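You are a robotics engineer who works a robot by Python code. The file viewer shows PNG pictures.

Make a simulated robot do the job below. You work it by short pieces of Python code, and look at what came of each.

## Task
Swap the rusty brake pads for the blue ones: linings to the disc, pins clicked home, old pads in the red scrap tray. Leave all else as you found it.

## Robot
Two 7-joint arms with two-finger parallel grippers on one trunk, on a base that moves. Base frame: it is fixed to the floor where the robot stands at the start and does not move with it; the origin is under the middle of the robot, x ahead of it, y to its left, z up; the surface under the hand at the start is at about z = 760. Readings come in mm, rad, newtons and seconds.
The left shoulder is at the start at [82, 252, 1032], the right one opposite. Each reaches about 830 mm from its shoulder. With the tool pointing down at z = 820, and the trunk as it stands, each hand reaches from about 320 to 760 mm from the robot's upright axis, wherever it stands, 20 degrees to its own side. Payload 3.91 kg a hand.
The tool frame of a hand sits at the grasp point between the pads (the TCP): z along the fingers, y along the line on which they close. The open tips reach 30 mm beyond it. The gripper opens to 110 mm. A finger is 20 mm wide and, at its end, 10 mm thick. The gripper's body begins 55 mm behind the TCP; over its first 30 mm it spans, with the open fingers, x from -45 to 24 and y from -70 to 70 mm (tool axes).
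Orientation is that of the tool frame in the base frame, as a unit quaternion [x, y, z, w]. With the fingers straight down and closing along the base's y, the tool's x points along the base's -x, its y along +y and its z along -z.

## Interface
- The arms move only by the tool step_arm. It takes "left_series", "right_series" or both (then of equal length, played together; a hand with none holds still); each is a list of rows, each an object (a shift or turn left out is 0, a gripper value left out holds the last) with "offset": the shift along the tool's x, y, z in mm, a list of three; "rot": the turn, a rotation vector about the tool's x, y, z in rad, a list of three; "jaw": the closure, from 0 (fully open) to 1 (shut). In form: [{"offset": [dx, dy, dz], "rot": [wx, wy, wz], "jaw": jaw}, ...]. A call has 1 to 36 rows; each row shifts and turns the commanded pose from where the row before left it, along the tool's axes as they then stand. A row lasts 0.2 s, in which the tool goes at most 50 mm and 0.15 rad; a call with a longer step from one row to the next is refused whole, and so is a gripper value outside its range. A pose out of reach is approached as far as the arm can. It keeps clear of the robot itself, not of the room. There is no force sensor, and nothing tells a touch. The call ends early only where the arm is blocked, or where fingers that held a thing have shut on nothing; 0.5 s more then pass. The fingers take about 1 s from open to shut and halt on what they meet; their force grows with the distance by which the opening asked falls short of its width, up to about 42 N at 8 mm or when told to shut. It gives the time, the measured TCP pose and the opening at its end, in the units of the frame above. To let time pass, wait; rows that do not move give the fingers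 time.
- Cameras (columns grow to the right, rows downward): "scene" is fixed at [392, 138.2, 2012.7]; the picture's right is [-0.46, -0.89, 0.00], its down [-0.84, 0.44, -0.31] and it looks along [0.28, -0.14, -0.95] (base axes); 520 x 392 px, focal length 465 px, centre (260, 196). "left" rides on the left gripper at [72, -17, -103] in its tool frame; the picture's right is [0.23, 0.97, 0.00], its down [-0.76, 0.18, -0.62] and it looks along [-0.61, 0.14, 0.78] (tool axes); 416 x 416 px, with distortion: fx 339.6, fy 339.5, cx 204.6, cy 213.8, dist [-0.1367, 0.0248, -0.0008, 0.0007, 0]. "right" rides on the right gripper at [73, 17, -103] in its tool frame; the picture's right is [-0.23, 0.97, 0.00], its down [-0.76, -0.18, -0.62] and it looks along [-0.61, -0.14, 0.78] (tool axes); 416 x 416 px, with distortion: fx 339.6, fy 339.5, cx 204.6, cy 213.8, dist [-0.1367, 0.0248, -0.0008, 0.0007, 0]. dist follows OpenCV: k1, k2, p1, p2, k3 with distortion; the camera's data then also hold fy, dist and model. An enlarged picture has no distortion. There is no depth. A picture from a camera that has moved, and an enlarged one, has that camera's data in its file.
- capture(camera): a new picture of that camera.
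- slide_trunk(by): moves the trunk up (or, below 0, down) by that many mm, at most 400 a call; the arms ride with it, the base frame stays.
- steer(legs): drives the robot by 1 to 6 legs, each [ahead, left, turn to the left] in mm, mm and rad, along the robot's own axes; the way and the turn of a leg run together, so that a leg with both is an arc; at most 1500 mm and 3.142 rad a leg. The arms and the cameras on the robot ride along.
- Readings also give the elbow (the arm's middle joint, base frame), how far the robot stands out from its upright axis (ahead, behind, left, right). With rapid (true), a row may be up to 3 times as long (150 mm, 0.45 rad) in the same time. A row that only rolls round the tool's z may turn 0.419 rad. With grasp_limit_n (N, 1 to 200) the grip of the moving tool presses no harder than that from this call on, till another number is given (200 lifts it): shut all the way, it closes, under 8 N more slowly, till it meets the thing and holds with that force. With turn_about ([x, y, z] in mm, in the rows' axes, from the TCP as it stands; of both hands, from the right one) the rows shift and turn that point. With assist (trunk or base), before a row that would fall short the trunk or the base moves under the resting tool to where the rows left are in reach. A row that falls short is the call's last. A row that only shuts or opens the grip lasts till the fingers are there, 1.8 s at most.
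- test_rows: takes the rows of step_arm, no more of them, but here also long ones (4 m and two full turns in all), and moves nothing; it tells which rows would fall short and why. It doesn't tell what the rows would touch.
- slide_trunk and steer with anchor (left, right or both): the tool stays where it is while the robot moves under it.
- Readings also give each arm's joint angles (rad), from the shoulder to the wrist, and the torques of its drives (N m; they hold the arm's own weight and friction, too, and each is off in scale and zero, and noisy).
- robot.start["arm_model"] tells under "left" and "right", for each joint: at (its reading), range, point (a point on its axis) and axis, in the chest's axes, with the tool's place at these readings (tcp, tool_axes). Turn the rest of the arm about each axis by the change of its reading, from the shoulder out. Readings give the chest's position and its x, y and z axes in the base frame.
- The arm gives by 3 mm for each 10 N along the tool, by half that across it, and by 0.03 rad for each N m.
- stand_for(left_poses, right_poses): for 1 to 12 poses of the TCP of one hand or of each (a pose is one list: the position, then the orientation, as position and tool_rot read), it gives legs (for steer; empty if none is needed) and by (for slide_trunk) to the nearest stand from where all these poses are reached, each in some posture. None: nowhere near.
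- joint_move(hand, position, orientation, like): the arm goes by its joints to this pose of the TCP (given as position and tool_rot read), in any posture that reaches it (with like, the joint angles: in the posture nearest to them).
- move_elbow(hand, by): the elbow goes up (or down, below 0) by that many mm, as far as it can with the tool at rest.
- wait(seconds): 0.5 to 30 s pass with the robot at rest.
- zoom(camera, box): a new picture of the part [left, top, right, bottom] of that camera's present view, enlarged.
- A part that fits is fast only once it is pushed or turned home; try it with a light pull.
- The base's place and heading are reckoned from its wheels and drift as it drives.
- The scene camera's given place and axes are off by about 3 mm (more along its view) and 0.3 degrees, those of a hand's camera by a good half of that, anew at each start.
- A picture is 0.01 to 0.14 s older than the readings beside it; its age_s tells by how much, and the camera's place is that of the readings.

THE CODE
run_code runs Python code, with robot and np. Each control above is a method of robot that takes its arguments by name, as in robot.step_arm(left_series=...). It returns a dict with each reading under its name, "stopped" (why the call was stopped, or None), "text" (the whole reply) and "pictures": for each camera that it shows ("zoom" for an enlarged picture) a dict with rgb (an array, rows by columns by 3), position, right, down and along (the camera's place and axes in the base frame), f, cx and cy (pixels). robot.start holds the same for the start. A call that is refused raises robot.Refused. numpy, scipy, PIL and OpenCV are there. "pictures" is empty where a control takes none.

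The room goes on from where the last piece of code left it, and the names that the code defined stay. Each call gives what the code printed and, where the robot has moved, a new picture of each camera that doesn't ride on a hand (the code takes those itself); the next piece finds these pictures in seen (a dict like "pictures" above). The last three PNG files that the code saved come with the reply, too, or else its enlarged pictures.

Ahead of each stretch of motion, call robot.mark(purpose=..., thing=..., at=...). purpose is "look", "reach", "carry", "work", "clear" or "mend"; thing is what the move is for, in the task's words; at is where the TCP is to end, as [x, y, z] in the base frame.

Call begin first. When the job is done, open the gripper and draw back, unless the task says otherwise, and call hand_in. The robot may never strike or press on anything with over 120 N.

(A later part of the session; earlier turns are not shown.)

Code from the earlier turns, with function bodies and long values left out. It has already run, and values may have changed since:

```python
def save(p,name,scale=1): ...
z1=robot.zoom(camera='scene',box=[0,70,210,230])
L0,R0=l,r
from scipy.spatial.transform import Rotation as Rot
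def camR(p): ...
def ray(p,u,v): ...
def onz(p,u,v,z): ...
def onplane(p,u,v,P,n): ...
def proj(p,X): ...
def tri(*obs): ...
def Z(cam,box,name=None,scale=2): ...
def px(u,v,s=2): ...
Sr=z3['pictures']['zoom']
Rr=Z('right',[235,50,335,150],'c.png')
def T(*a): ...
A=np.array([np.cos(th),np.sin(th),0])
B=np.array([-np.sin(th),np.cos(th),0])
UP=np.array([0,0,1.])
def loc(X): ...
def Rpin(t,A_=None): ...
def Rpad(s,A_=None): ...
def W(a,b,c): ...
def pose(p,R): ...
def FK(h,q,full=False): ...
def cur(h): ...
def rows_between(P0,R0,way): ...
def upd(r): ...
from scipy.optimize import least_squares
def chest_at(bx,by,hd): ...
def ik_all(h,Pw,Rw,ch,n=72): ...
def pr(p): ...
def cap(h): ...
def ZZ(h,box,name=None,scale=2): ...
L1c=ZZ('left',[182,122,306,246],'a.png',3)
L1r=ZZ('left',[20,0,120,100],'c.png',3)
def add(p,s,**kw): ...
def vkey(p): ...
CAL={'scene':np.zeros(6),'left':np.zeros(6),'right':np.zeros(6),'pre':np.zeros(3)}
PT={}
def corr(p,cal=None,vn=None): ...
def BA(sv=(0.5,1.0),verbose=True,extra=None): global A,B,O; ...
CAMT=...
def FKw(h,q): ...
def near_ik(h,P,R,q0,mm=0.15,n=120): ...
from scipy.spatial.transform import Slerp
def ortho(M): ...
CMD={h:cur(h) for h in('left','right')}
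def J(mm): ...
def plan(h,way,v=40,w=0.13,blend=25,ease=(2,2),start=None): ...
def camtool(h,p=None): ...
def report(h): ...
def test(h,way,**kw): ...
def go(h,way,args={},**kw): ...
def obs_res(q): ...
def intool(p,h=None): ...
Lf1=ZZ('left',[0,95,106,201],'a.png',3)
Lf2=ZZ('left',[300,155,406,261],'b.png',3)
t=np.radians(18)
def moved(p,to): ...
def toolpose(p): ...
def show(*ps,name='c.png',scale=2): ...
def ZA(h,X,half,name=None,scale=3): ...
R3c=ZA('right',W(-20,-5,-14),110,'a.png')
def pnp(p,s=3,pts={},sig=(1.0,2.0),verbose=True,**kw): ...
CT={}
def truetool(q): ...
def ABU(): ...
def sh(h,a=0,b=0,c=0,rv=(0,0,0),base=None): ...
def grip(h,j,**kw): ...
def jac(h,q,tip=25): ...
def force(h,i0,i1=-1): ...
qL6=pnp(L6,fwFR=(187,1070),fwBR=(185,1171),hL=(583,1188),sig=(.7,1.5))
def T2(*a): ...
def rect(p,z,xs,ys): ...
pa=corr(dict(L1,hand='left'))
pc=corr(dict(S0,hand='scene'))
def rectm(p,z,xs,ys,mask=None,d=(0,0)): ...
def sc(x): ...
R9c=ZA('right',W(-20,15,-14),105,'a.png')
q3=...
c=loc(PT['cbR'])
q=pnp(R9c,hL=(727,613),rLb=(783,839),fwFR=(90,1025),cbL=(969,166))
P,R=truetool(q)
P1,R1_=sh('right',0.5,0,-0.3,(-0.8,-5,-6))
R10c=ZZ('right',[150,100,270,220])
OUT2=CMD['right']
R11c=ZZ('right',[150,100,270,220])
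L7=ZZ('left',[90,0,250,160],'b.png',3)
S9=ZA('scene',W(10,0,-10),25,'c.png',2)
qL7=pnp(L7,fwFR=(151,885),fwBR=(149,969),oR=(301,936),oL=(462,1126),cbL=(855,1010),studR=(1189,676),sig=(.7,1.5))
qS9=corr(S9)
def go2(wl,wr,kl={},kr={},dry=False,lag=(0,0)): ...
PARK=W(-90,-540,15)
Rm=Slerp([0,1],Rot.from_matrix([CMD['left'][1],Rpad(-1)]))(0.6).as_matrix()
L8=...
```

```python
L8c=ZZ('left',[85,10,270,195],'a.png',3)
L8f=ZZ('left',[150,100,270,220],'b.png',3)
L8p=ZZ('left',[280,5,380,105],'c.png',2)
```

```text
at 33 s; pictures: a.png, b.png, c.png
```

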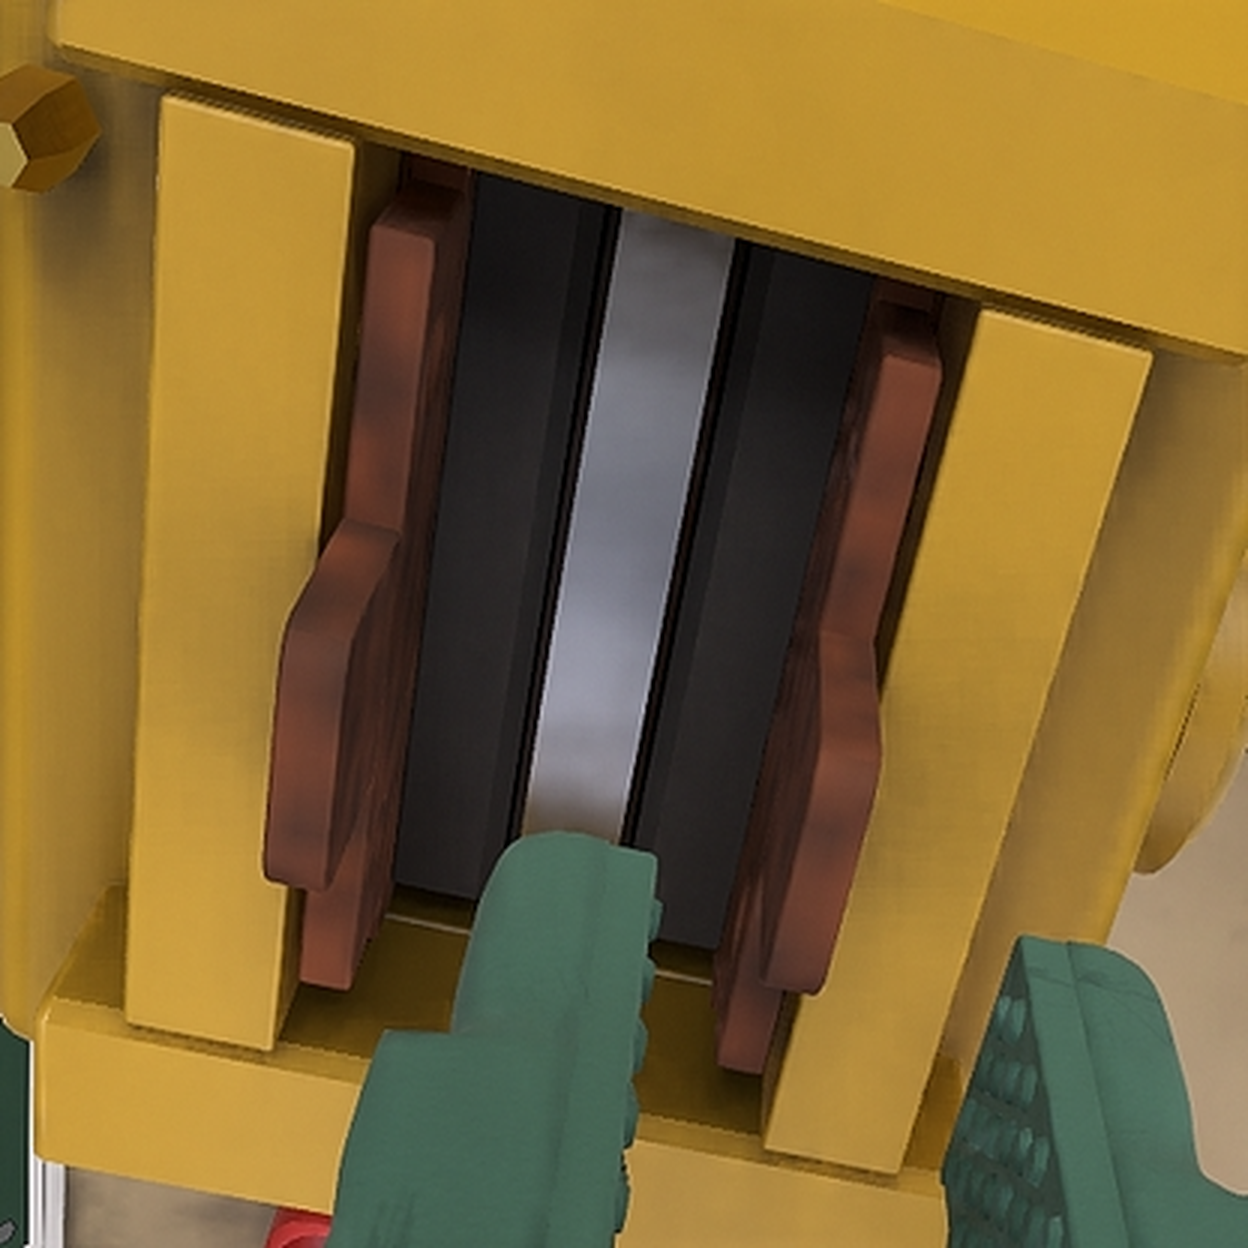

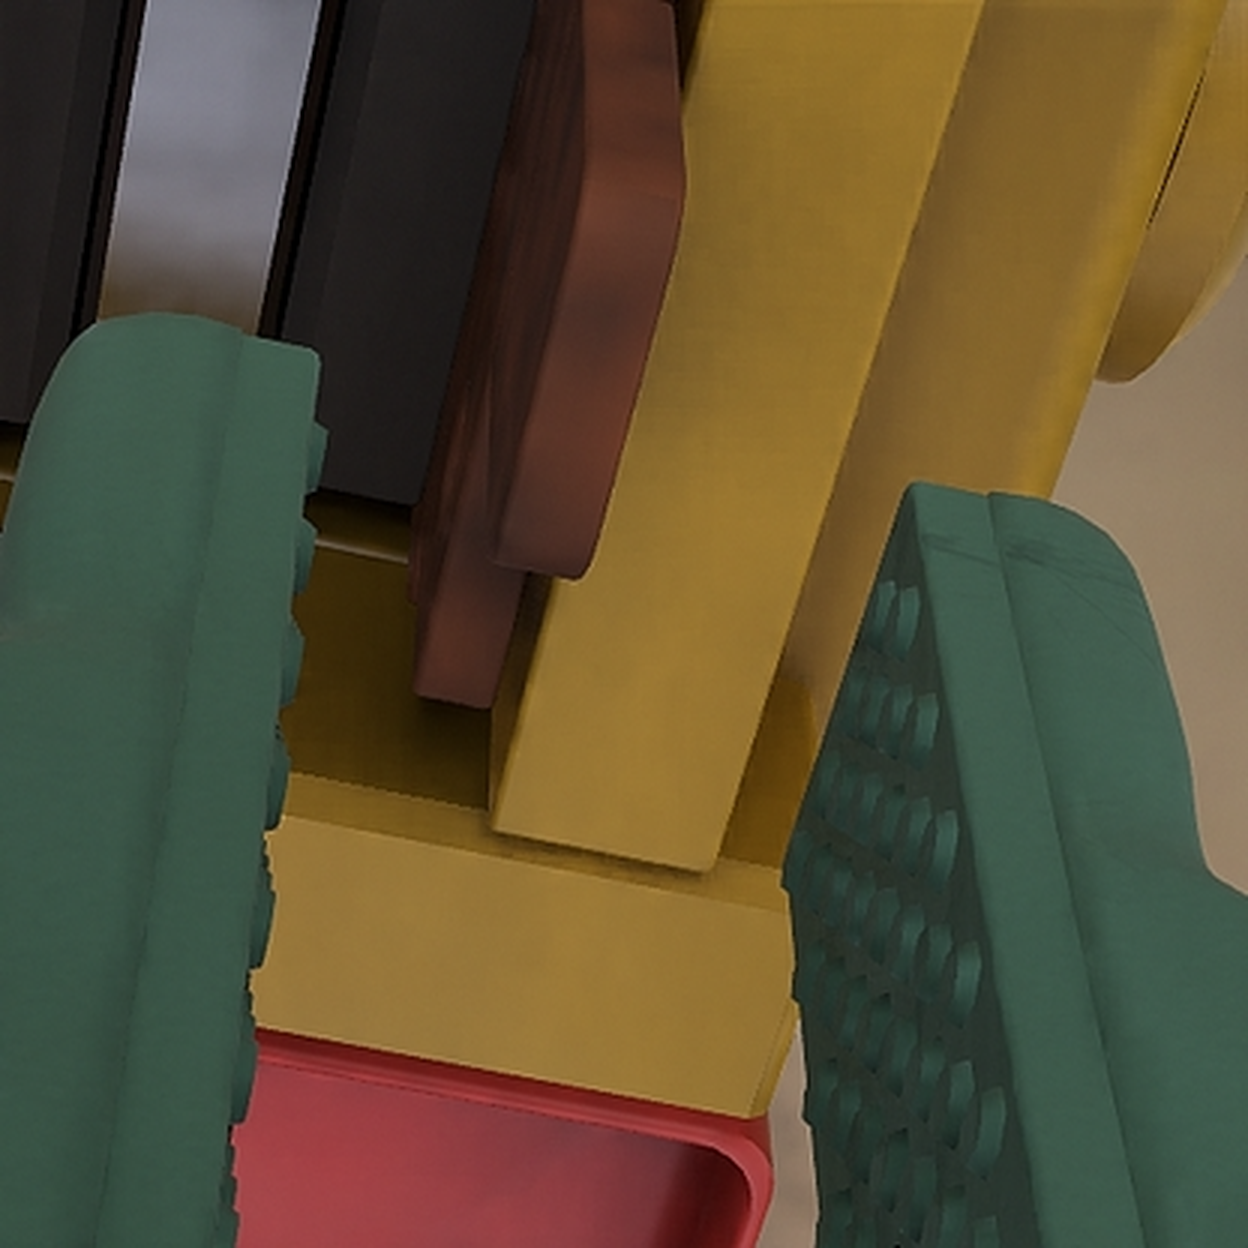

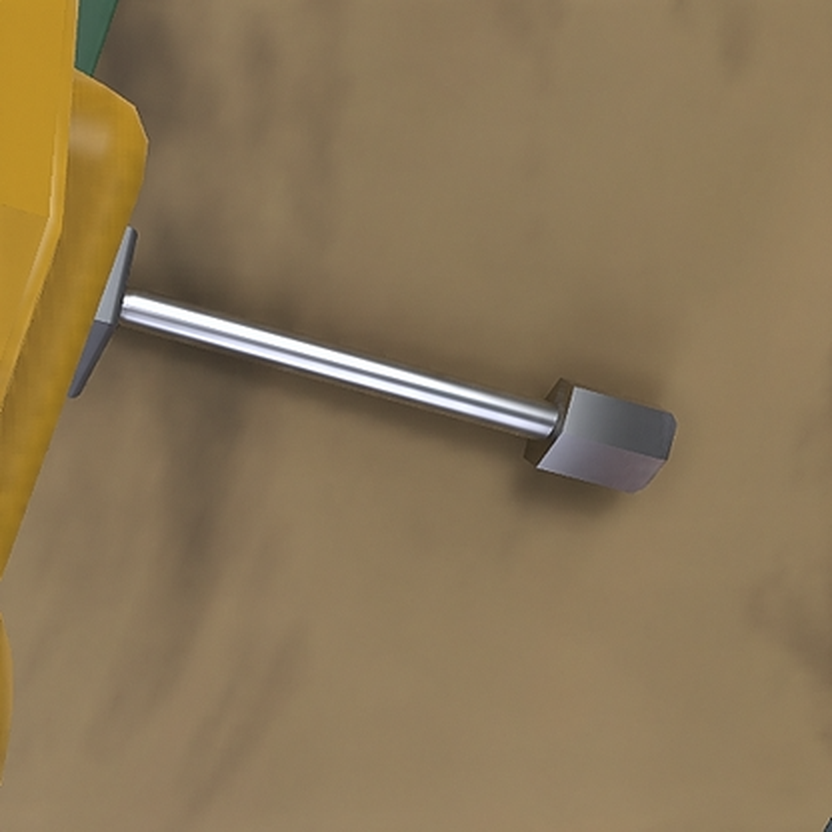

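```python
Rc0=ortho(CAMT['left'][1]);c0=CAMT['left'][0]+Rc0@CAL['left'][:3];Rc0=Rc0@Rot.from_rotvec(CAL['left'][3:]*1e-3).as_matrix()
fo=[(Lf1,(927,262),9.7,-1,0),(Lf1,(926,712),-9.7,-1,0),(Lf2,(324,161),9.7,1,0),(Lf2,(124,528),-9.7,1,0),(L8f,(320,350),9.7,-1,1),(L8f,(910,480),9.7,1,1),(L8f,(781,878),-9.7,1,1)]
def f(x):
    R=Rc0@Rot.from_rotvec(x[3:6]*1e-3).as_matrix();r=[]
    for p,uv,xx,sg,k in fo:
        c=R.T@(np.array([xx,sg*(55.55 if k==0 else 12.4+x[6]),30])-c0-x[:3]);r+=list((np.array([p['cx'],p['cy']])+p['f']*c[:2]/c[2]-px(*uv,3))/.7)
    return np.r_[r,x[:3]/1.5,x[3:6]/2,x[6]/.5]
s=least_squares(f,np.zeros(7));print(s.x,f(s.x)[:14])
CT['left']=(c0+s.x[:3],Rc0@Rot.from_rotvec(s.x[3:6]*1e-3).as_matrix());print(CT)
q8=pnp(L8c,bwBR=(162,94),bwFR=(355,143),fwBR=(982,308),fwFR=(1153,351),bwBL=(125,1022),bwFL=(274,1051),fwBL=(764,1148),fwFL=(899,1175))
def state(q,Rt):
    P,R=truetool(q);print('tcp',loc(P),'tips',loc(P+30*R[:,2]),'rot',ABU()@Rot.from_matrix(R@Rt.T).as_rotvec()*1e3,'read rot',ABU()@Rot.from_matrix(cur(q['hand'])[1]@Rt.T).as_rotvec()*1e3,'cmd',loc(CMD[q['hand']][0]),ABU()@Rot.from_matrix(CMD[q['hand']][1]@Rt.T).as_rotvec()*1e3);return P,R
state(q8,Rpad(-1))
qs=corr(S9)
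print('far sh R front',T2((q8,434,238,3),(qs,615,42,2)),'far sh L front',T2((q8,350,991,3),(qs,205,190,2)),'far sh R back',T2((q8,372,224,3),(qs,605,17,2)))
print('near sh R back',T2((q8,882,355,3),(qs,709,249,2)),'near sh L back',T2((q8,717,1066,3),(qs,289,399,2)))
for uv in[(601,330),(716,360),(548,680),(652,700)]: print('disc',[loc(onplane(q8,*px(*uv,3),W(0,0,z),UP)) for z in(-24,-30)])
for uv in[(590,330),(729,360)]: print('lining',[loc(onplane(q8,*px(*uv,3),W(0,0,z),UP)) for z in(-24,-30)])
print('far holes',[loc(onplane(qs,*px(*uv),W(54.7,0,0),A)) for uv in[(272,191),(546,94)]])
qr=corr(Rr);qsr=corr(Sr)
print('rack floor',T2((qr,684,121,2),(qsr,424,647,2)),'rail',T2((qr,713,200,2),(qsr,436,596,2)))
ql=corr(L1r)
print('far blue tab',T2((qr,500,783,2),(qsr,565,172,2),(ql,393,403,3)),'near blue tab',T2((qr,520,445,2),(qsr,686,398,2)))
print('lining corner',T2((qsr,371,233,2),(ql,802,473,3)),'sh back',T2((qsr,412,240,2),(ql,723,417,3)),'lower sh',T2((qsr,388,283,2),(ql,801,356,3)))
for uv in [(92,231),(173,201),(194,256),(108,289)]: print('tray',loc(onz(pc,*uv,795)))
```

```text
[-1.45  0.44  1.34  2.13  0.73  0.15  0.11] [-1.41  2.33 -0.19 -0.84 -0.68  1.39  0.19  2.84  0.26  1.39 -0.02  0.29  2.16 -8.09]
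{'right': (array([  73.44,   18.68, -101.65]), array([[-0.22, -0.76, -0.61],
       [ 0.97, -0.17, -0.14],
       [ 0.  , -0.63,  0.78]])), 'left': (array([  71.46,  -17.17, -101.48]), array([[ 0.23, -0.76, -0.6 ],
       [ 0.97,  0.18,  0.15],
       [-0.  , -0.62,  0.78]]))}
pnp [ 0.5   0.42 -0.32  2.64  2.02  0.45] rms 0.59
tcp [18.42 -0.32 74.24] tips [18.44 -0.3  44.24] rot [ 0.61 -0.75 -2.82] read rot [ 1.49 -1.34 -3.88] cmd [17.6  0.  75. ] [-0.  0.  0.]
far sh R front (array([ 55.32, -32.99,  -4.15]), [0.16, 0.16]) far sh L front (array([55.12, 32.5 , -3.71]), [0.1, 0.1]) far sh R back (array([ 59.83, -33.01,  -4.15]), [0.06, 0.06])
near sh R back (array([ 19.74, -33.08,  -4.08]), [0.32, 0.32]) near sh L back (array([19.71, 32.87, -3.99]), [0.01, 0.01])
disc [array([ 42.45, -24.94, -24.  ]), array([ 42.66, -23.53, -30.  ])]
disc [array([ 32.27, -24.84, -24.  ]), array([ 32.17, -23.42, -30.  ])]
disc [array([ 42.22,   6.63, -24.  ]), array([ 42.43,   8.99, -30.  ])]
disc [array([ 32.18,   6.31, -24.  ]), array([ 32.09,   8.66, -30.  ])]
lining [array([ 43.38, -24.72, -24.  ]), array([ 43.62, -23.31, -30.  ])]
lining [array([ 31.16, -25.09, -24.  ]), array([ 31.04, -23.69, -30.  ])]
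far holes [array([ 54.7 ,  22.08, -11.97]), array([ 54.7, -21.8, -12.3])]
rack floor (array([-197.14, -229.64, -276.29]), [0.35, 0.35]) rail (array([-189.8 , -230.2 , -252.47]), [0.27, 0.27])
far blue tab (array([-118.59, -279.24, -178.67]), [0.4, 0.8, 0.52]) near blue tab (array([-178.56, -279.84, -177.65]), [0.09, 0.09])
lining corner (array([-112.08, -235.34, -195.7 ]), [0.46, 0.46]) sh back (array([-114.45, -249.65, -211.79]), [0.14, 0.14]) lower sh (array([-127.47, -229.31, -182.73]), [0.23, 0.23])
tray [  89.91  474.   -247.5 ]
tray [  91.48  244.61 -247.5 ]
tray [ -74.39  240.36 -247.5 ]
tray [ -75.13  475.71 -247.5 ]
at 33 s; pictures: none, as the robot has not moved
```

```python
fo=fo[:6];s=least_squares(f,np.zeros(7));print(s.x,f(s.x)[:12])
CT['left']=(c0+s.x[:3],Rc0@Rot.from_rotvec(s.x[3:6]*1e-3).as_matrix())
P,R=state(q8,Rpad(-1));d=np.array([17.4,0,33])-loc(P);print(d)
print('tray',T2((pa,738,150,2),(pc,194,256,1),(corr(dict(L0,hand='left',pre=True)),446,436,2)),T2((pa,686,321,2),(pc,173,201,1)))
robot.mark(purpose='reach',thing='near rusty pad',at=[float(x) for x in W(17.4,0,33)])
go('left',[(*sh('left',*d,rv=(-1,1,3)),J(19))],v=15,ease=(1,1))
grip('left',1.0);GN=CMD['left']
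L9c=ZZ('left',[75,20,295,240],'a.png',3)
```

```text
[-1.23  0.39  1.35  0.07  0.42  0.57  0.14] [-0.88  1.63  0.56 -1.78 -0.63 -0.27  0.28  0.99  0.28  0.26  0.49 -0.91]
tcp [18.38 -0.31 74.1 ] tips [18.42 -0.35 44.1 ] rot [-1.4  -1.23 -2.29] read rot [ 1.49 -1.34 -3.88] cmd [17.6  0.  75. ] [-0.  0.  0.]
[ -0.98   0.31 -41.1 ]
tray (array([ -68.84,  241.45, -277.71]), [1.51, 1.42, 1.16]) (array([ 102.24,  245.44, -271.36]), [2.09, 2.09])
left t 33.7 loc [16.7  -0.45 31.6 ] read-cmd [ 0.08 -0.76 -2.3 ] cam-cmd [-0.66 -0.93 -0.21] rot mrad [ 3.71 -1.24  3.07] [ 2.11 -0.83  2.18] open 20.5
   q [2.311, 0.576, -1.515, 1.693, -1.326, 1.738, -0.271] tau [17.78, 0.81, 6.99, -0.8, -0.22, 0.02, -0.17] elbow [659.4, 220.0, 1204.0] chest [262.2, -96.1, 1137.1]
left t 34.2 loc [16.69 -0.35 31.6 ] read-cmd [ 0.07 -0.66 -2.3 ] cam-cmd [-0.64 -0.92 -0.3 ] rot mrad [ 3.71 -1.24  3.07] [ 2.17 -0.59  1.49] open 4.6
   q [2.311, 0.576, -1.515, 1.693, -1.326, 1.738, -0.272] tau [17.99, 0.25, 7.1, -1.05, -0.13, 0.15, -0.14] elbow [659.4, 220.0, 1204.0] chest [262.2, -96.0, 1137.1]
at 34 s; pictures: scene, a.png
```

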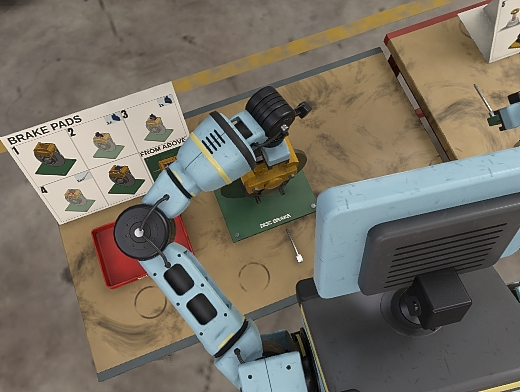

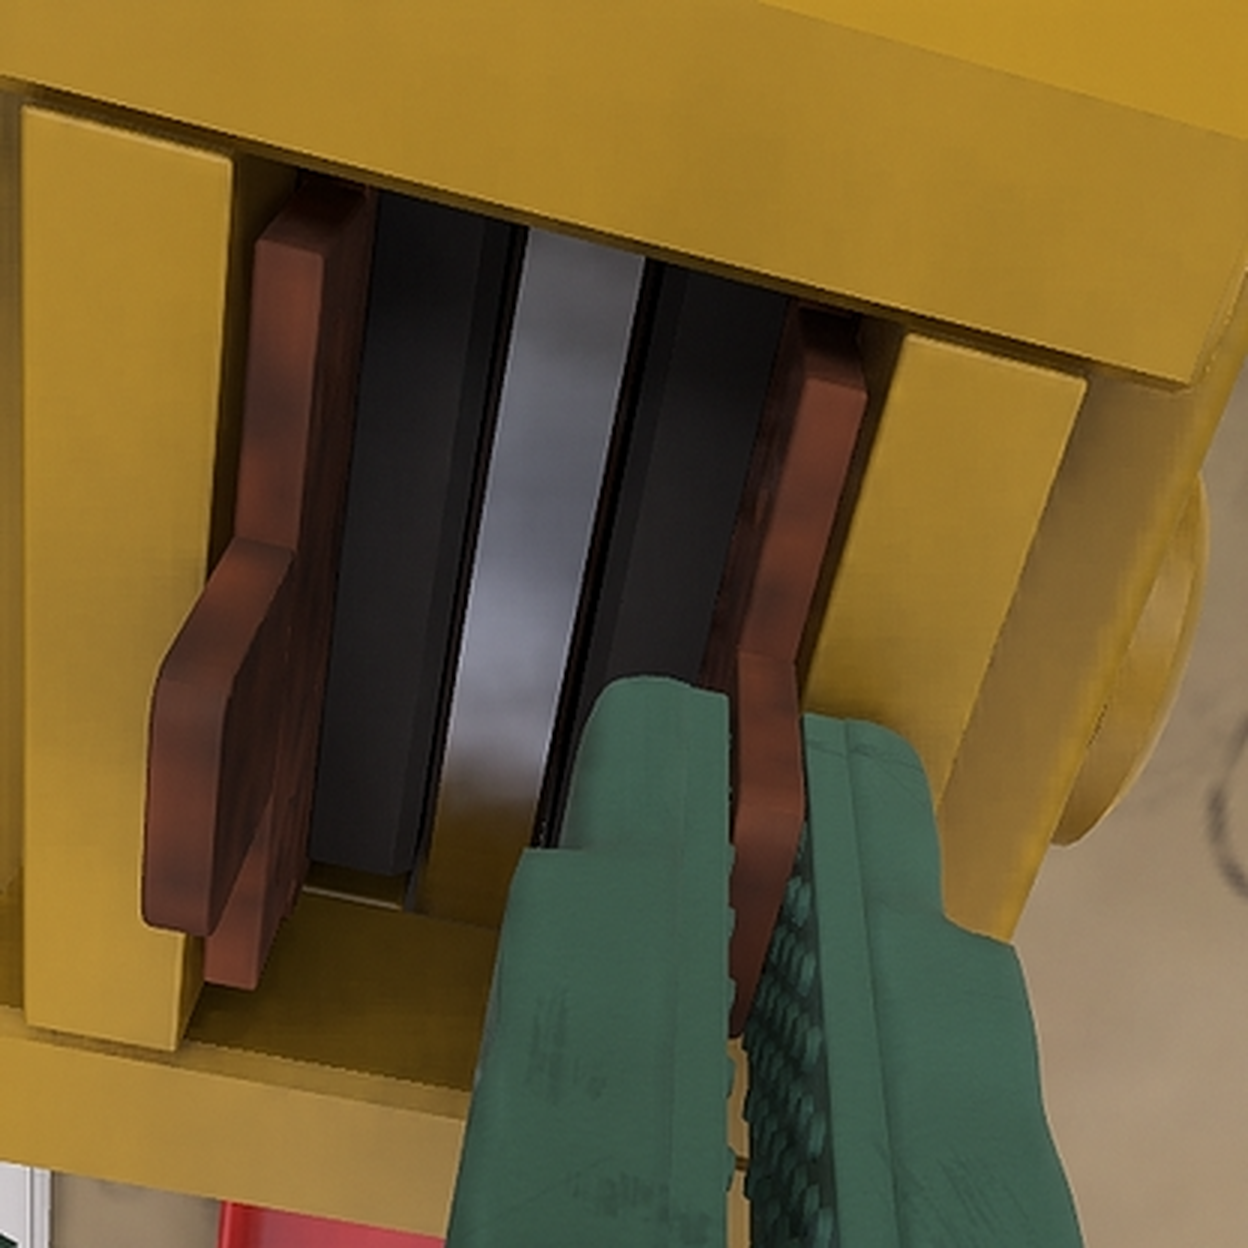

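```python
q9=pnp(L9c,bwBR=(22,104),bwFR=(234,158),fwBR=(906,333),fwFR=(1087,378),bwBL=(24,1025),bwFL=(176,1051))
P,R=state(q9,Rpad(-1))
print([loc(onplane(q9,*px(*uv,3),W(0,0,-4.1),UP)) for uv in((805,377),(867,393),(257,237),(324,253))])
robot.mark(purpose='carry',thing='near rusty pad',at=[float(x) for x in W(-13,405,-195)])
go('left',[sh('left',c=92)],v=14,ease=(2,1))
print(force('left',-2))
L10c=ZZ('left',[80,0,300,220],'a.png',3)
S10=ZA('scene',W(20,0,20),35,'b.png',2)
```

```text
pnp [ 0.87  1.67 -1.27  2.56  2.49  0.91] rms 0.76
tcp [16.87 -0.38 33.48] tips [16.82 -0.43  3.48] rot [-1.63  1.85  5.52] read rot [2.82 0.15 6.07] cmd [16.62  0.31 33.9 ] [-1.  1.  3.]
[array([ 19.53, -32.87,  -4.1 ]), array([ 14.71, -32.83,  -4.1 ]), array([ 59.88, -33.09,  -4.1 ]), array([ 55.16, -33.14,  -4.1 ])]
left t 36.5 loc [ 16.73   1.16 124.1 ] read-cmd [ 0.11  0.85 -1.8 ] cam-cmd [ 0.15  1.36 -0.56] rot mrad [ 3.71 -1.24  3.07] [3.94 0.21 1.35] open 4.5
   q [2.545, 0.517, -1.59, 1.525, -1.143, 1.81, -0.358] tau [19.17, 0.1, 7.4, -2.47, -0.23, 0.09, -0.13] elbow [637.5, 210.2, 1274.1] chest [262.4, -96.1, 1137.3]
[1.42 0.11 3.24]
at 36 s; pictures: scene, a.png, b.png
```

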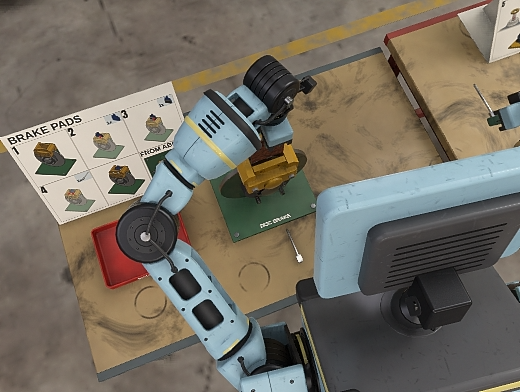

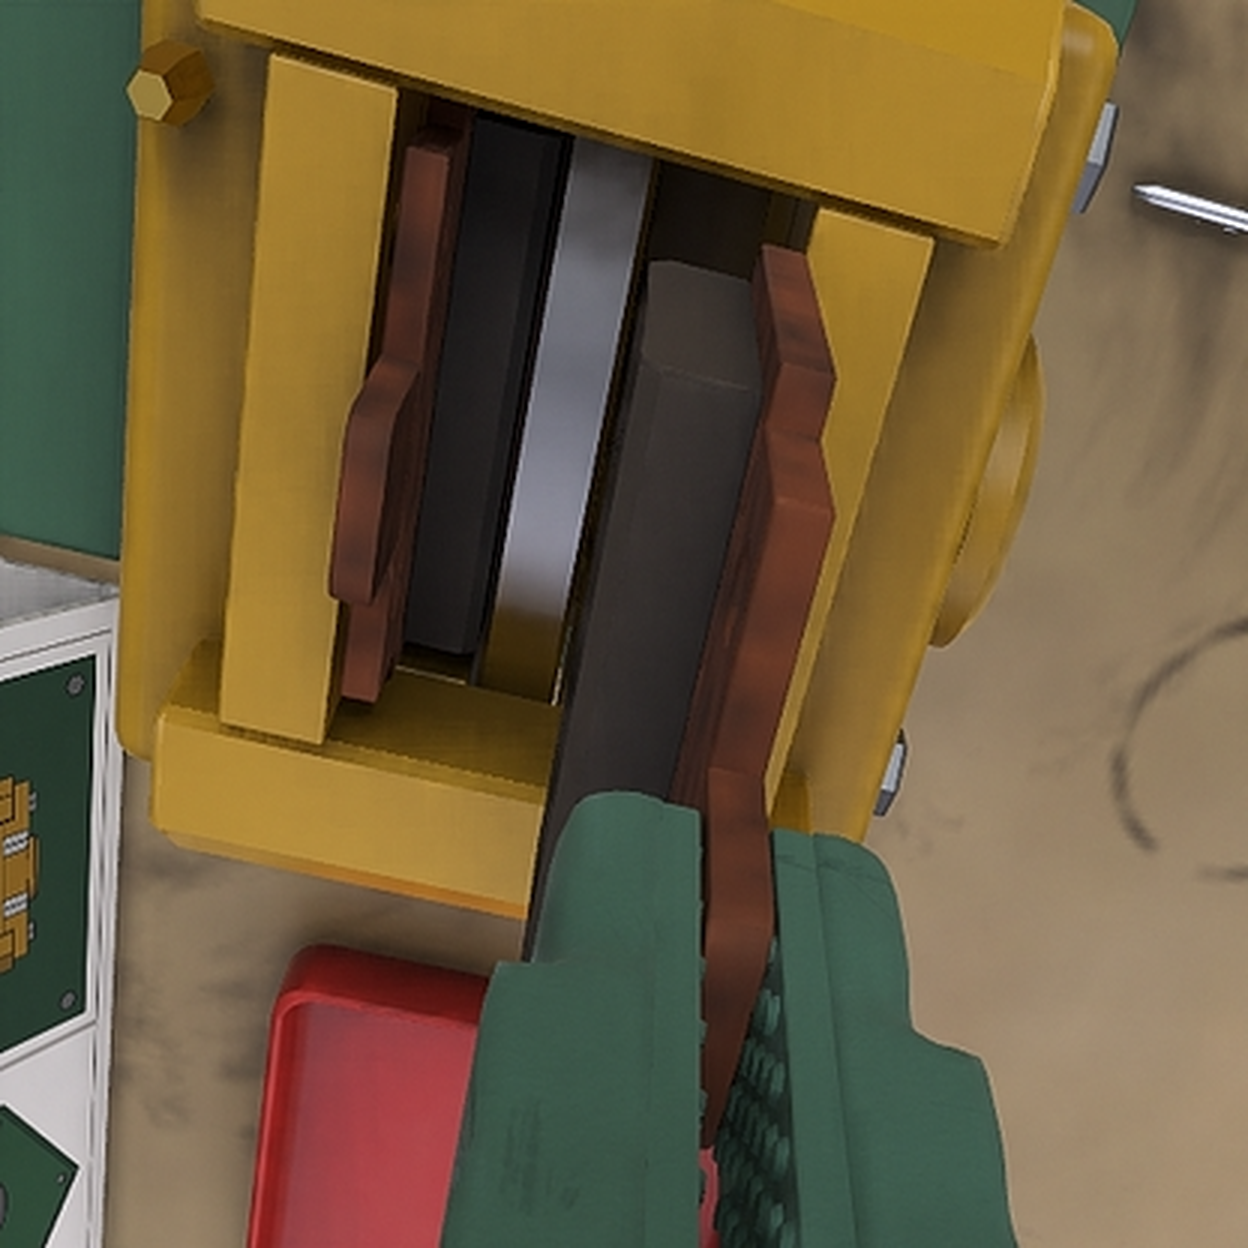

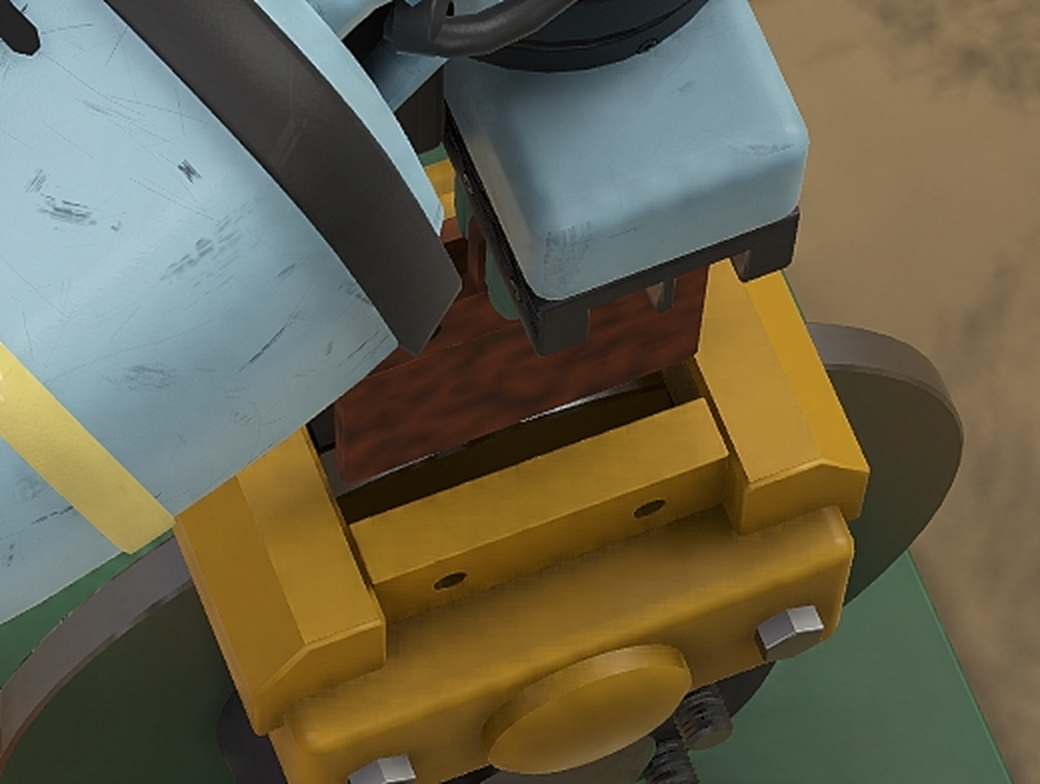

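```python
q10=pnp(L10c,bwBR=(272,54),bwFR=(398,91),fwBR=(819,208),fwFR=(935,239),bwBL=(219,724),bwFL=(324,744))
P,R=state(q10,Rpad(-1))
c,r=T2((q10,805,253,3),(corr(S10),696,354,2));print('bottom R corner',c,r,'in tool',R.T@(W(*c)-P))
print('bottom L',loc(onplane(corr(S10),*px(345,482),W(*c),UP)))
St=ZZ('scene',[150,190,215,270]);qt=corr(z1['pictures']['zoom']|{'hand':'scene'})
print('rim far right',T2((q10,279,996,3),(qt,856,646,2),(pa,688,322,2)))
print('base far right',loc(onplane(q10,*px(305,950,3),W(0,0,-283),UP)))
ph=np.radians(45)
RT=Rot.from_rotvec(-ph*B).as_matrix()@Rpad(-1);print(ABU()@RT[:,2])
def traypose(b,dz=0): return W(62,b,-277+dz)-110*RT[:,2]
test('left',[(W(15,130,122),CMD['left'][1]),(traypose(405,60),RT),(traypose(405),RT)],v=[40,40,15],blend=60)
print(loc(traypose(405)))
```

```text
pnp [ 0.34 -0.15 -0.53  1.54  0.99  0.08] rms 0.52
tcp [ 17.5    0.17 126.04] tips [17.45  0.21 96.05] rot [1.43 1.42 5.1 ] read rot [2.82 0.15 6.07] cmd [ 16.62   0.31 125.9 ] [-1.  1.  3.]
bottom R corner [ 15.9  -36.88  18.64] [0.12, 0.12] in tool [ 37.19   1.63 107.36]
bottom L [15.69 38.55 18.64]
rim far right (array([  92.85,  240.73, -249.91]), [4.33, 3.94, 4.36])
base far right [  92.4   247.78 -283.  ]
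[ 0.71 -0.   -0.71]
19 rows: every row is in reach
[ -15.78  405.   -199.22]
at 36 s; pictures: scene, 161_zoom.png
```

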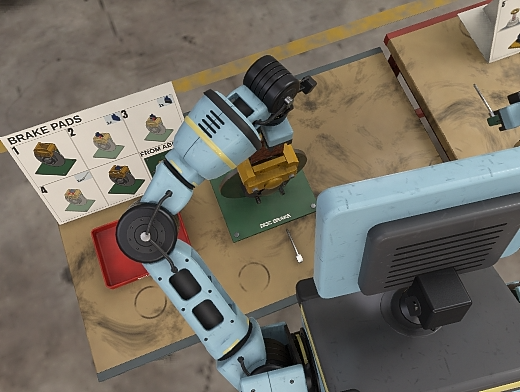

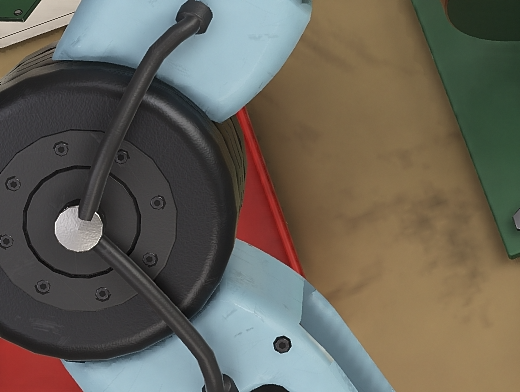

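```python
robot.mark(purpose='carry',thing='near rusty pad',at=[float(x) for x in traypose(405,-2)])
L11=go('left',[(W(15,130,122),CMD['left'][1]),(traypose(405,55),RT),(traypose(405,-2),RT)],v=[40,40,14],blend=60,ease=(2,1))
save(L11,'a.png',2)
S11=Z('scene',[80,190,210,300],'b.png',2)
```

```text
left t 40.6 loc [ -17.12  405.35 -202.3 ] read-cmd [-1.34  0.35 -1.08] cam-cmd [-3.5   2.62 -1.51] rot mrad [ 3.48 -3.93 -2.22] [ 2.59 -5.69 -1.82] open 4.5
   q [2.257, 1.866, -2.251, 2.082, -2.517, 0.543, -0.679] tau [2.99, -1.6, 5.96, 2.73, -0.37, -0.22, -0.11] elbow [358.9, 475.8, 1095.8] chest [262.2, -96.4, 1141.3]
at 41 s; pictures: scene, a.png, b.png
```

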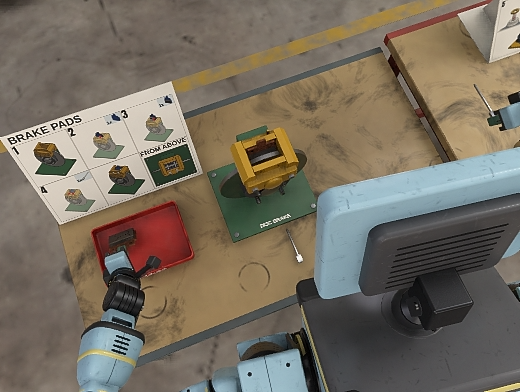

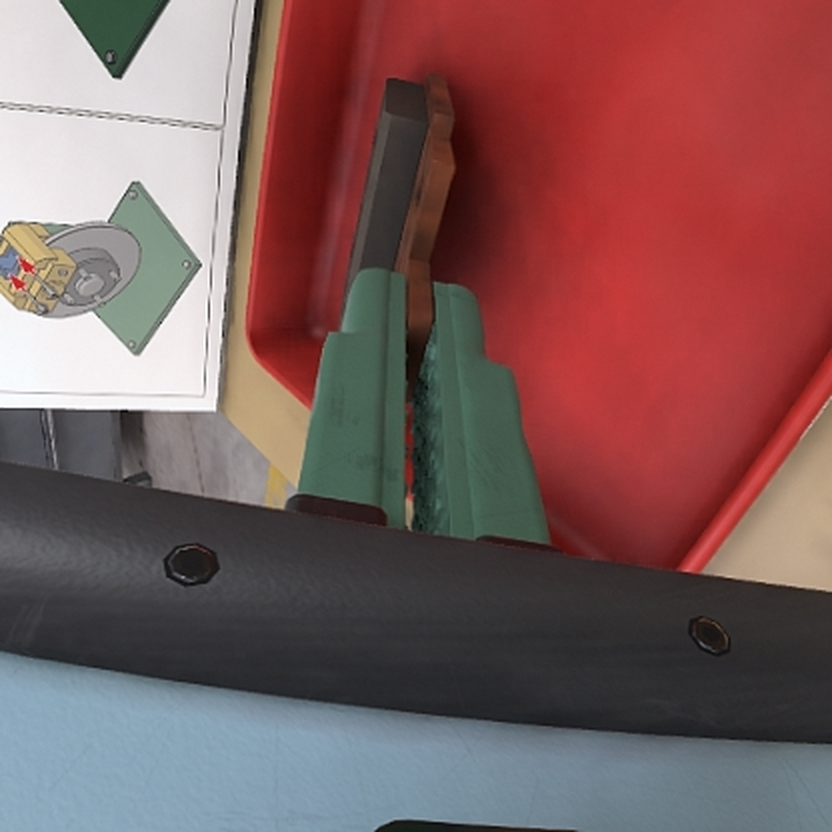

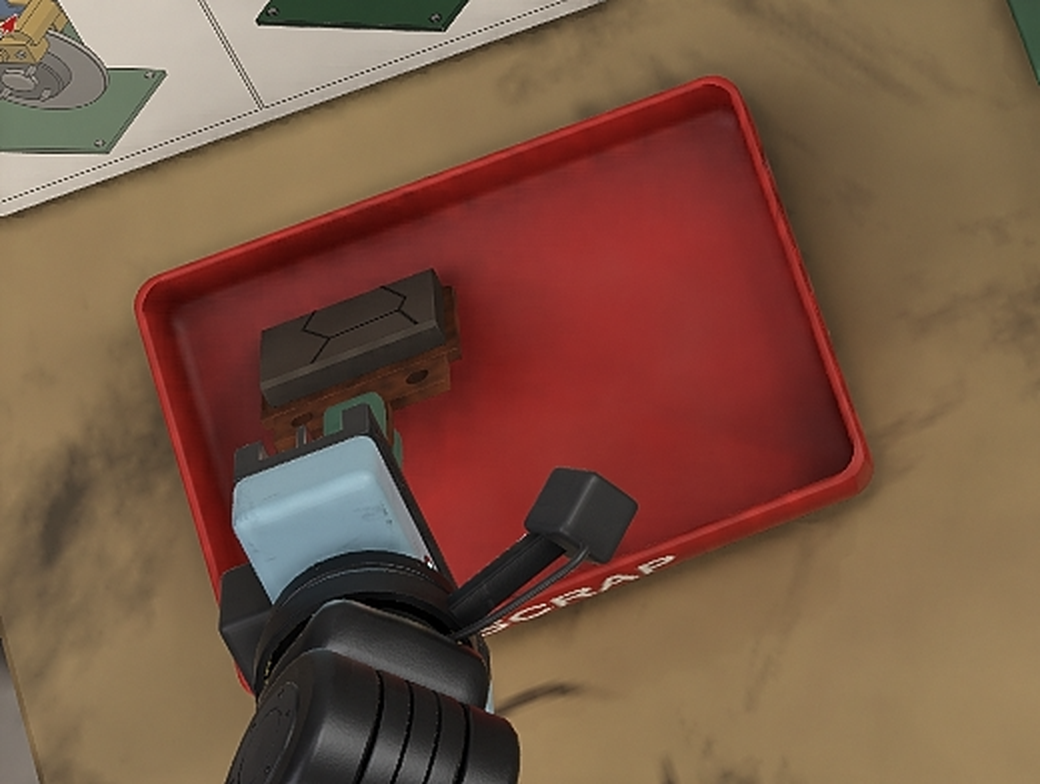

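```python
robot.mark(purpose='clear',thing='near rusty pad',at=[float(x) for x in traypose(405,-2)-50*RT[:,2]])
upd(robot.step_arm(left_series=[{'jaw':J(88)}]))
way=[(CMD['left'][0]-55*RT[:,2],RT,J(88)),(W(45,150,70),GN[1],J(30)),(W(56.9,0.4,80),GN[1],J(22)),(W(56.9,0.4,34.3),sh('left',rv=(0,-1,-4),base=GN)[1],J(20))]
test('left',way,v=[18,42,35,16],blend=25,ease=(1,1))
robot.mark(purpose='reach',thing='far rusty pad',at=[float(x) for x in W(57.5,0,33)])
go('left',way,v=[18,42,35,16],blend=25,ease=(1,1))
L12c=ZZ('left',[160,40,400,280],'a.png',3)
S12=Z('scene',[80,190,210,300],'b.png',1)
```

```text
20 rows: every row is in reach
left t 45.9 loc [56.42 -0.43 32.2 ] read-cmd [-0.48 -0.83 -2.1 ] cam-cmd [-0.58  1.24 -1.79] rot mrad [3.97 2.57 2.76] [3.35 3.75 1.62] open 22.0
   q [2.363, 0.525, -1.621, 1.518, -1.304, 1.695, -0.415] tau [19.17, 0.73, 6.96, -0.86, -0.2, 0.03, -0.09] elbow [655.8, 206.0, 1221.1] chest [263.6, -95.7, 1138.0]
at 46 s; pictures: scene, a.png, b.png
```

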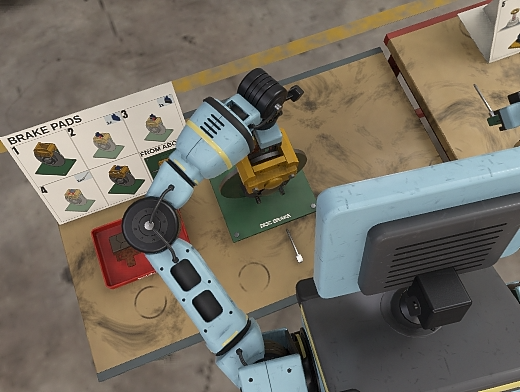

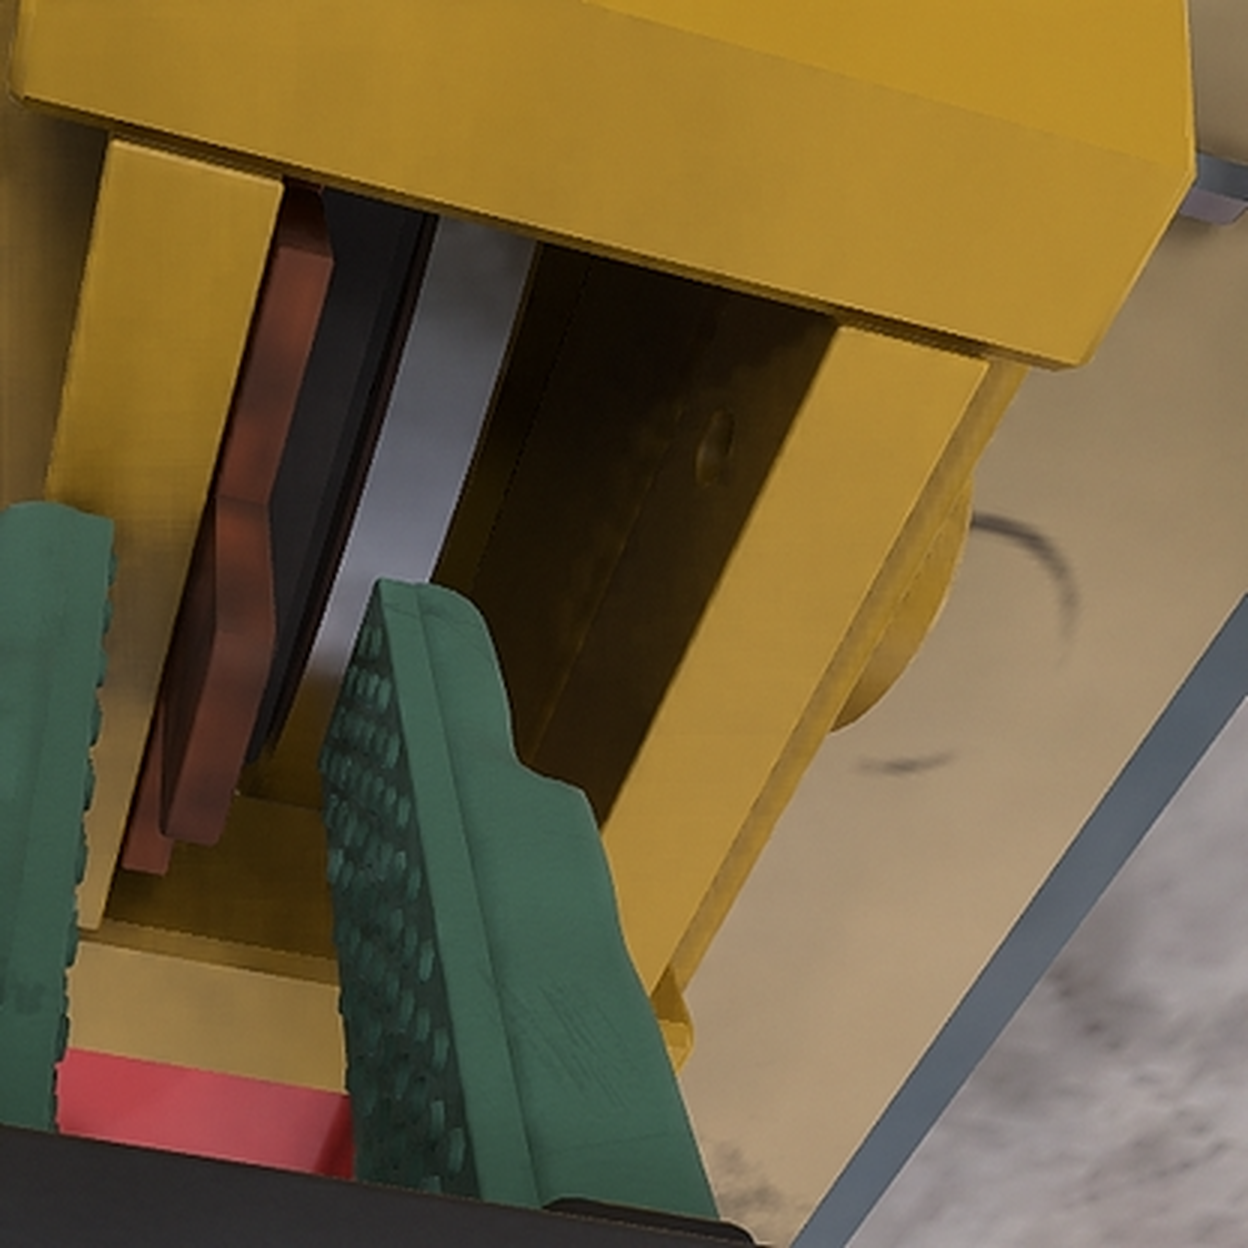

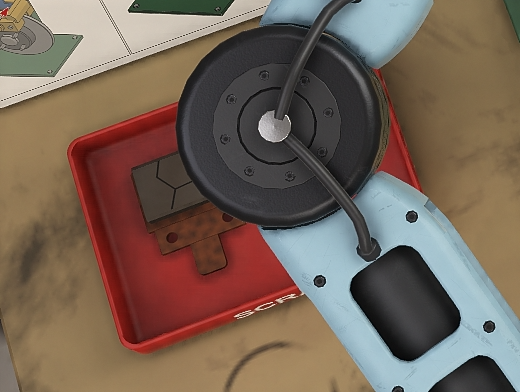

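```python
q12=pnp(L12c,bwBR=(111,138),bwFR=(284,182),fwBR=(840,324),fwFR=(989,361),bwFL=(101,932))
P,R=state(q12,Rpad(-1));d=np.array([57.5,0,33])-loc(P);print(d)
if abs(d[0])<0.9 and abs(d[1])<2:
    grip('left',1.0);GF=CMD['left']
    robot.mark(purpose='carry',thing='far rusty pad',at=[float(x) for x in traypose(308,3)])
    way=[sh('left',c=95),(W(40,130,125),GF[1]),(traypose(308,75),RT),(traypose(308,3),RT)]
    kw=dict(v=[16,40,40,16],blend=12,ease=(2,1))
    rows,out=plan('left',way,**kw)
    for P,R,_ in out[6:]: print(loc(P),'pad bottom',loc(P+R@[37,0,107]),'cam',loc(P+R@[95,0,-90]))
    test('left',way,**kw)
```

```text
pnp [ 0.36 -0.26  0.04  2.6   0.91  1.61] rms 0.54
tcp [57.09 -0.08 33.7 ] tips [56.96 -0.1   3.7 ] rot [-0.77  4.51  0.13] read rot [2.67 2.98 1.76] cmd [56.9  0.4 34.3] [-1.  0. -1.]
[ 0.41  0.08 -0.7 ]
left t 46.4 loc [56.5  -0.22 31.9 ] read-cmd [-0.4  -0.62 -2.4 ] cam-cmd [-0.44 -0.59 -0.97] rot mrad [ 0.84 -2.93  2.77] [ 2.99 -1.95  2.09] open 4.3
   q [2.363, 0.529, -1.62, 1.524, -1.307, 1.689, -0.414] tau [18.81, 0.01, 7.08, -1.1, 0.0, 0.13, -0.18] elbow [660.0, 207.4, 1220.1] chest [263.6, -95.7, 1138.0]
[ 56.34   4.67 128.39] pad bottom [ 56.31 -32.44  21.42] cam [ 56.25 -90.24 218.48]
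[ 51.43  42.38 127.91] pad bottom [51.39  5.27 20.94] cam [ 51.33 -52.53 218.  ]
[ 46.26  82.   126.59] pad bottom [46.22 44.9  19.63] cam [ 46.16 -12.91 216.69]
[ 41.08 121.52 125.08] pad bottom [41.04 84.41 18.11] cam [ 40.98  26.61 215.17]
[ 34.35 148.03  99.76] pad bottom [ 42.82 110.93  -6.87] cam [ 27.11  53.11 189.56]
[ 27.19 170.89  67.75] pad bottom [ 46.35 133.8  -37.49] cam [ 10.96  75.97 156.36]
[ 20.02 193.75  35.74] pad bottom [ 49.7  156.67 -67.03] cam [ -5.03  98.82 122.26]
[ 12.86 216.61   3.74] pad bottom [ 52.74 179.54 -95.53] cam [-20.76 121.67  87.28]
[  5.69 239.47 -28.27] pad bottom [  55.37  202.42 -123.02] cam [-36.15 144.51  51.46]
[ -1.47 262.33 -60.28] pad bottom [  57.5   225.3  -149.54] cam [-51.12 167.36  14.83]
[ -8.63 285.19 -92.28] pad bottom [  59.04  248.17 -175.16] cam [-65.57 190.21 -22.57]
[ -15.25  306.31 -123.07] pad bottom [  60.41  269.31 -198.73] cam [-78.89 211.31 -59.43]
[ -15.78  308.   -140.25] pad bottom [  59.88  271.   -215.91] cam [-79.42 213.   -76.61]
[ -15.78  308.   -156.24] pad bottom [  59.88  271.   -231.9 ] cam [-79.42 213.   -92.6 ]
[ -15.78  308.   -172.23] pad bottom [  59.88  271.   -247.89] cam [ -79.42  213.   -108.59]
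[ -15.78  308.   -188.22] pad bottom [  59.88  271.   -263.88] cam [ -79.42  213.   -124.58]
[ -15.78  308.   -196.22] pad bottom [  59.88  271.   -271.88] cam [ -79.42  213.   -132.58]
23 rows: every row is in reach
at 46 s; pictures: scene
```

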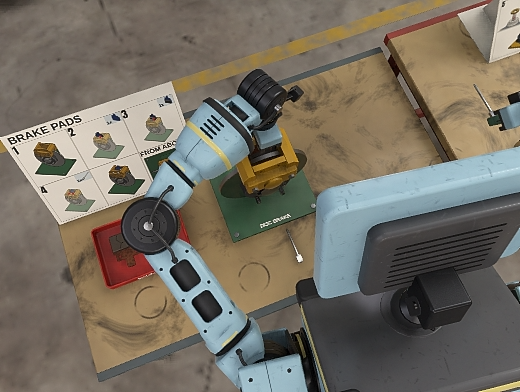

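```python
way=[sh('left',c=100),(W(40,135,128),GF[1]),(traypose(308,70),RT),(traypose(308,3.5),RT)]
L13=go('left',way,**kw)
S13=Z('scene',[80,190,210,300]);show(L13,S13,name='a.png',scale=1.7)
RG=sh('left',rv=(0,-2,-1),base=GF)[1]
wayR=[(CMD['left'][0]-55*RT[:,2],RT,J(88)),(W(-100,170,-30),RG,J(40)),(W(-130,0,-20),RG,J(24)),(W(-119,-279,-122),RG,J(22))]
kwR=dict(v=[18,42,42,40],blend=50,ease=(1,2))
test('left',wayR,**kwR)
```

```text
left t 51.6 loc [ -15.55  306.86 -195.9 ] read-cmd [ 0.23 -1.14 -0.18] cam-cmd [0.02 0.38 0.93] rot mrad [-1.07 -5.54 -2.58] [-0.52 -7.76 -4.57] open 4.3
   q [2.061, 1.658, -2.136, 2.288, -2.822, 0.787, -0.199] tau [5.08, 1.12, 5.56, 3.1, -0.47, -0.08, -0.2] elbow [424.8, 466.0, 1111.4] chest [263.3, -95.8, 1138.4]
23 rows: every row is in reach
at 52 s; pictures: scene, a.png
```

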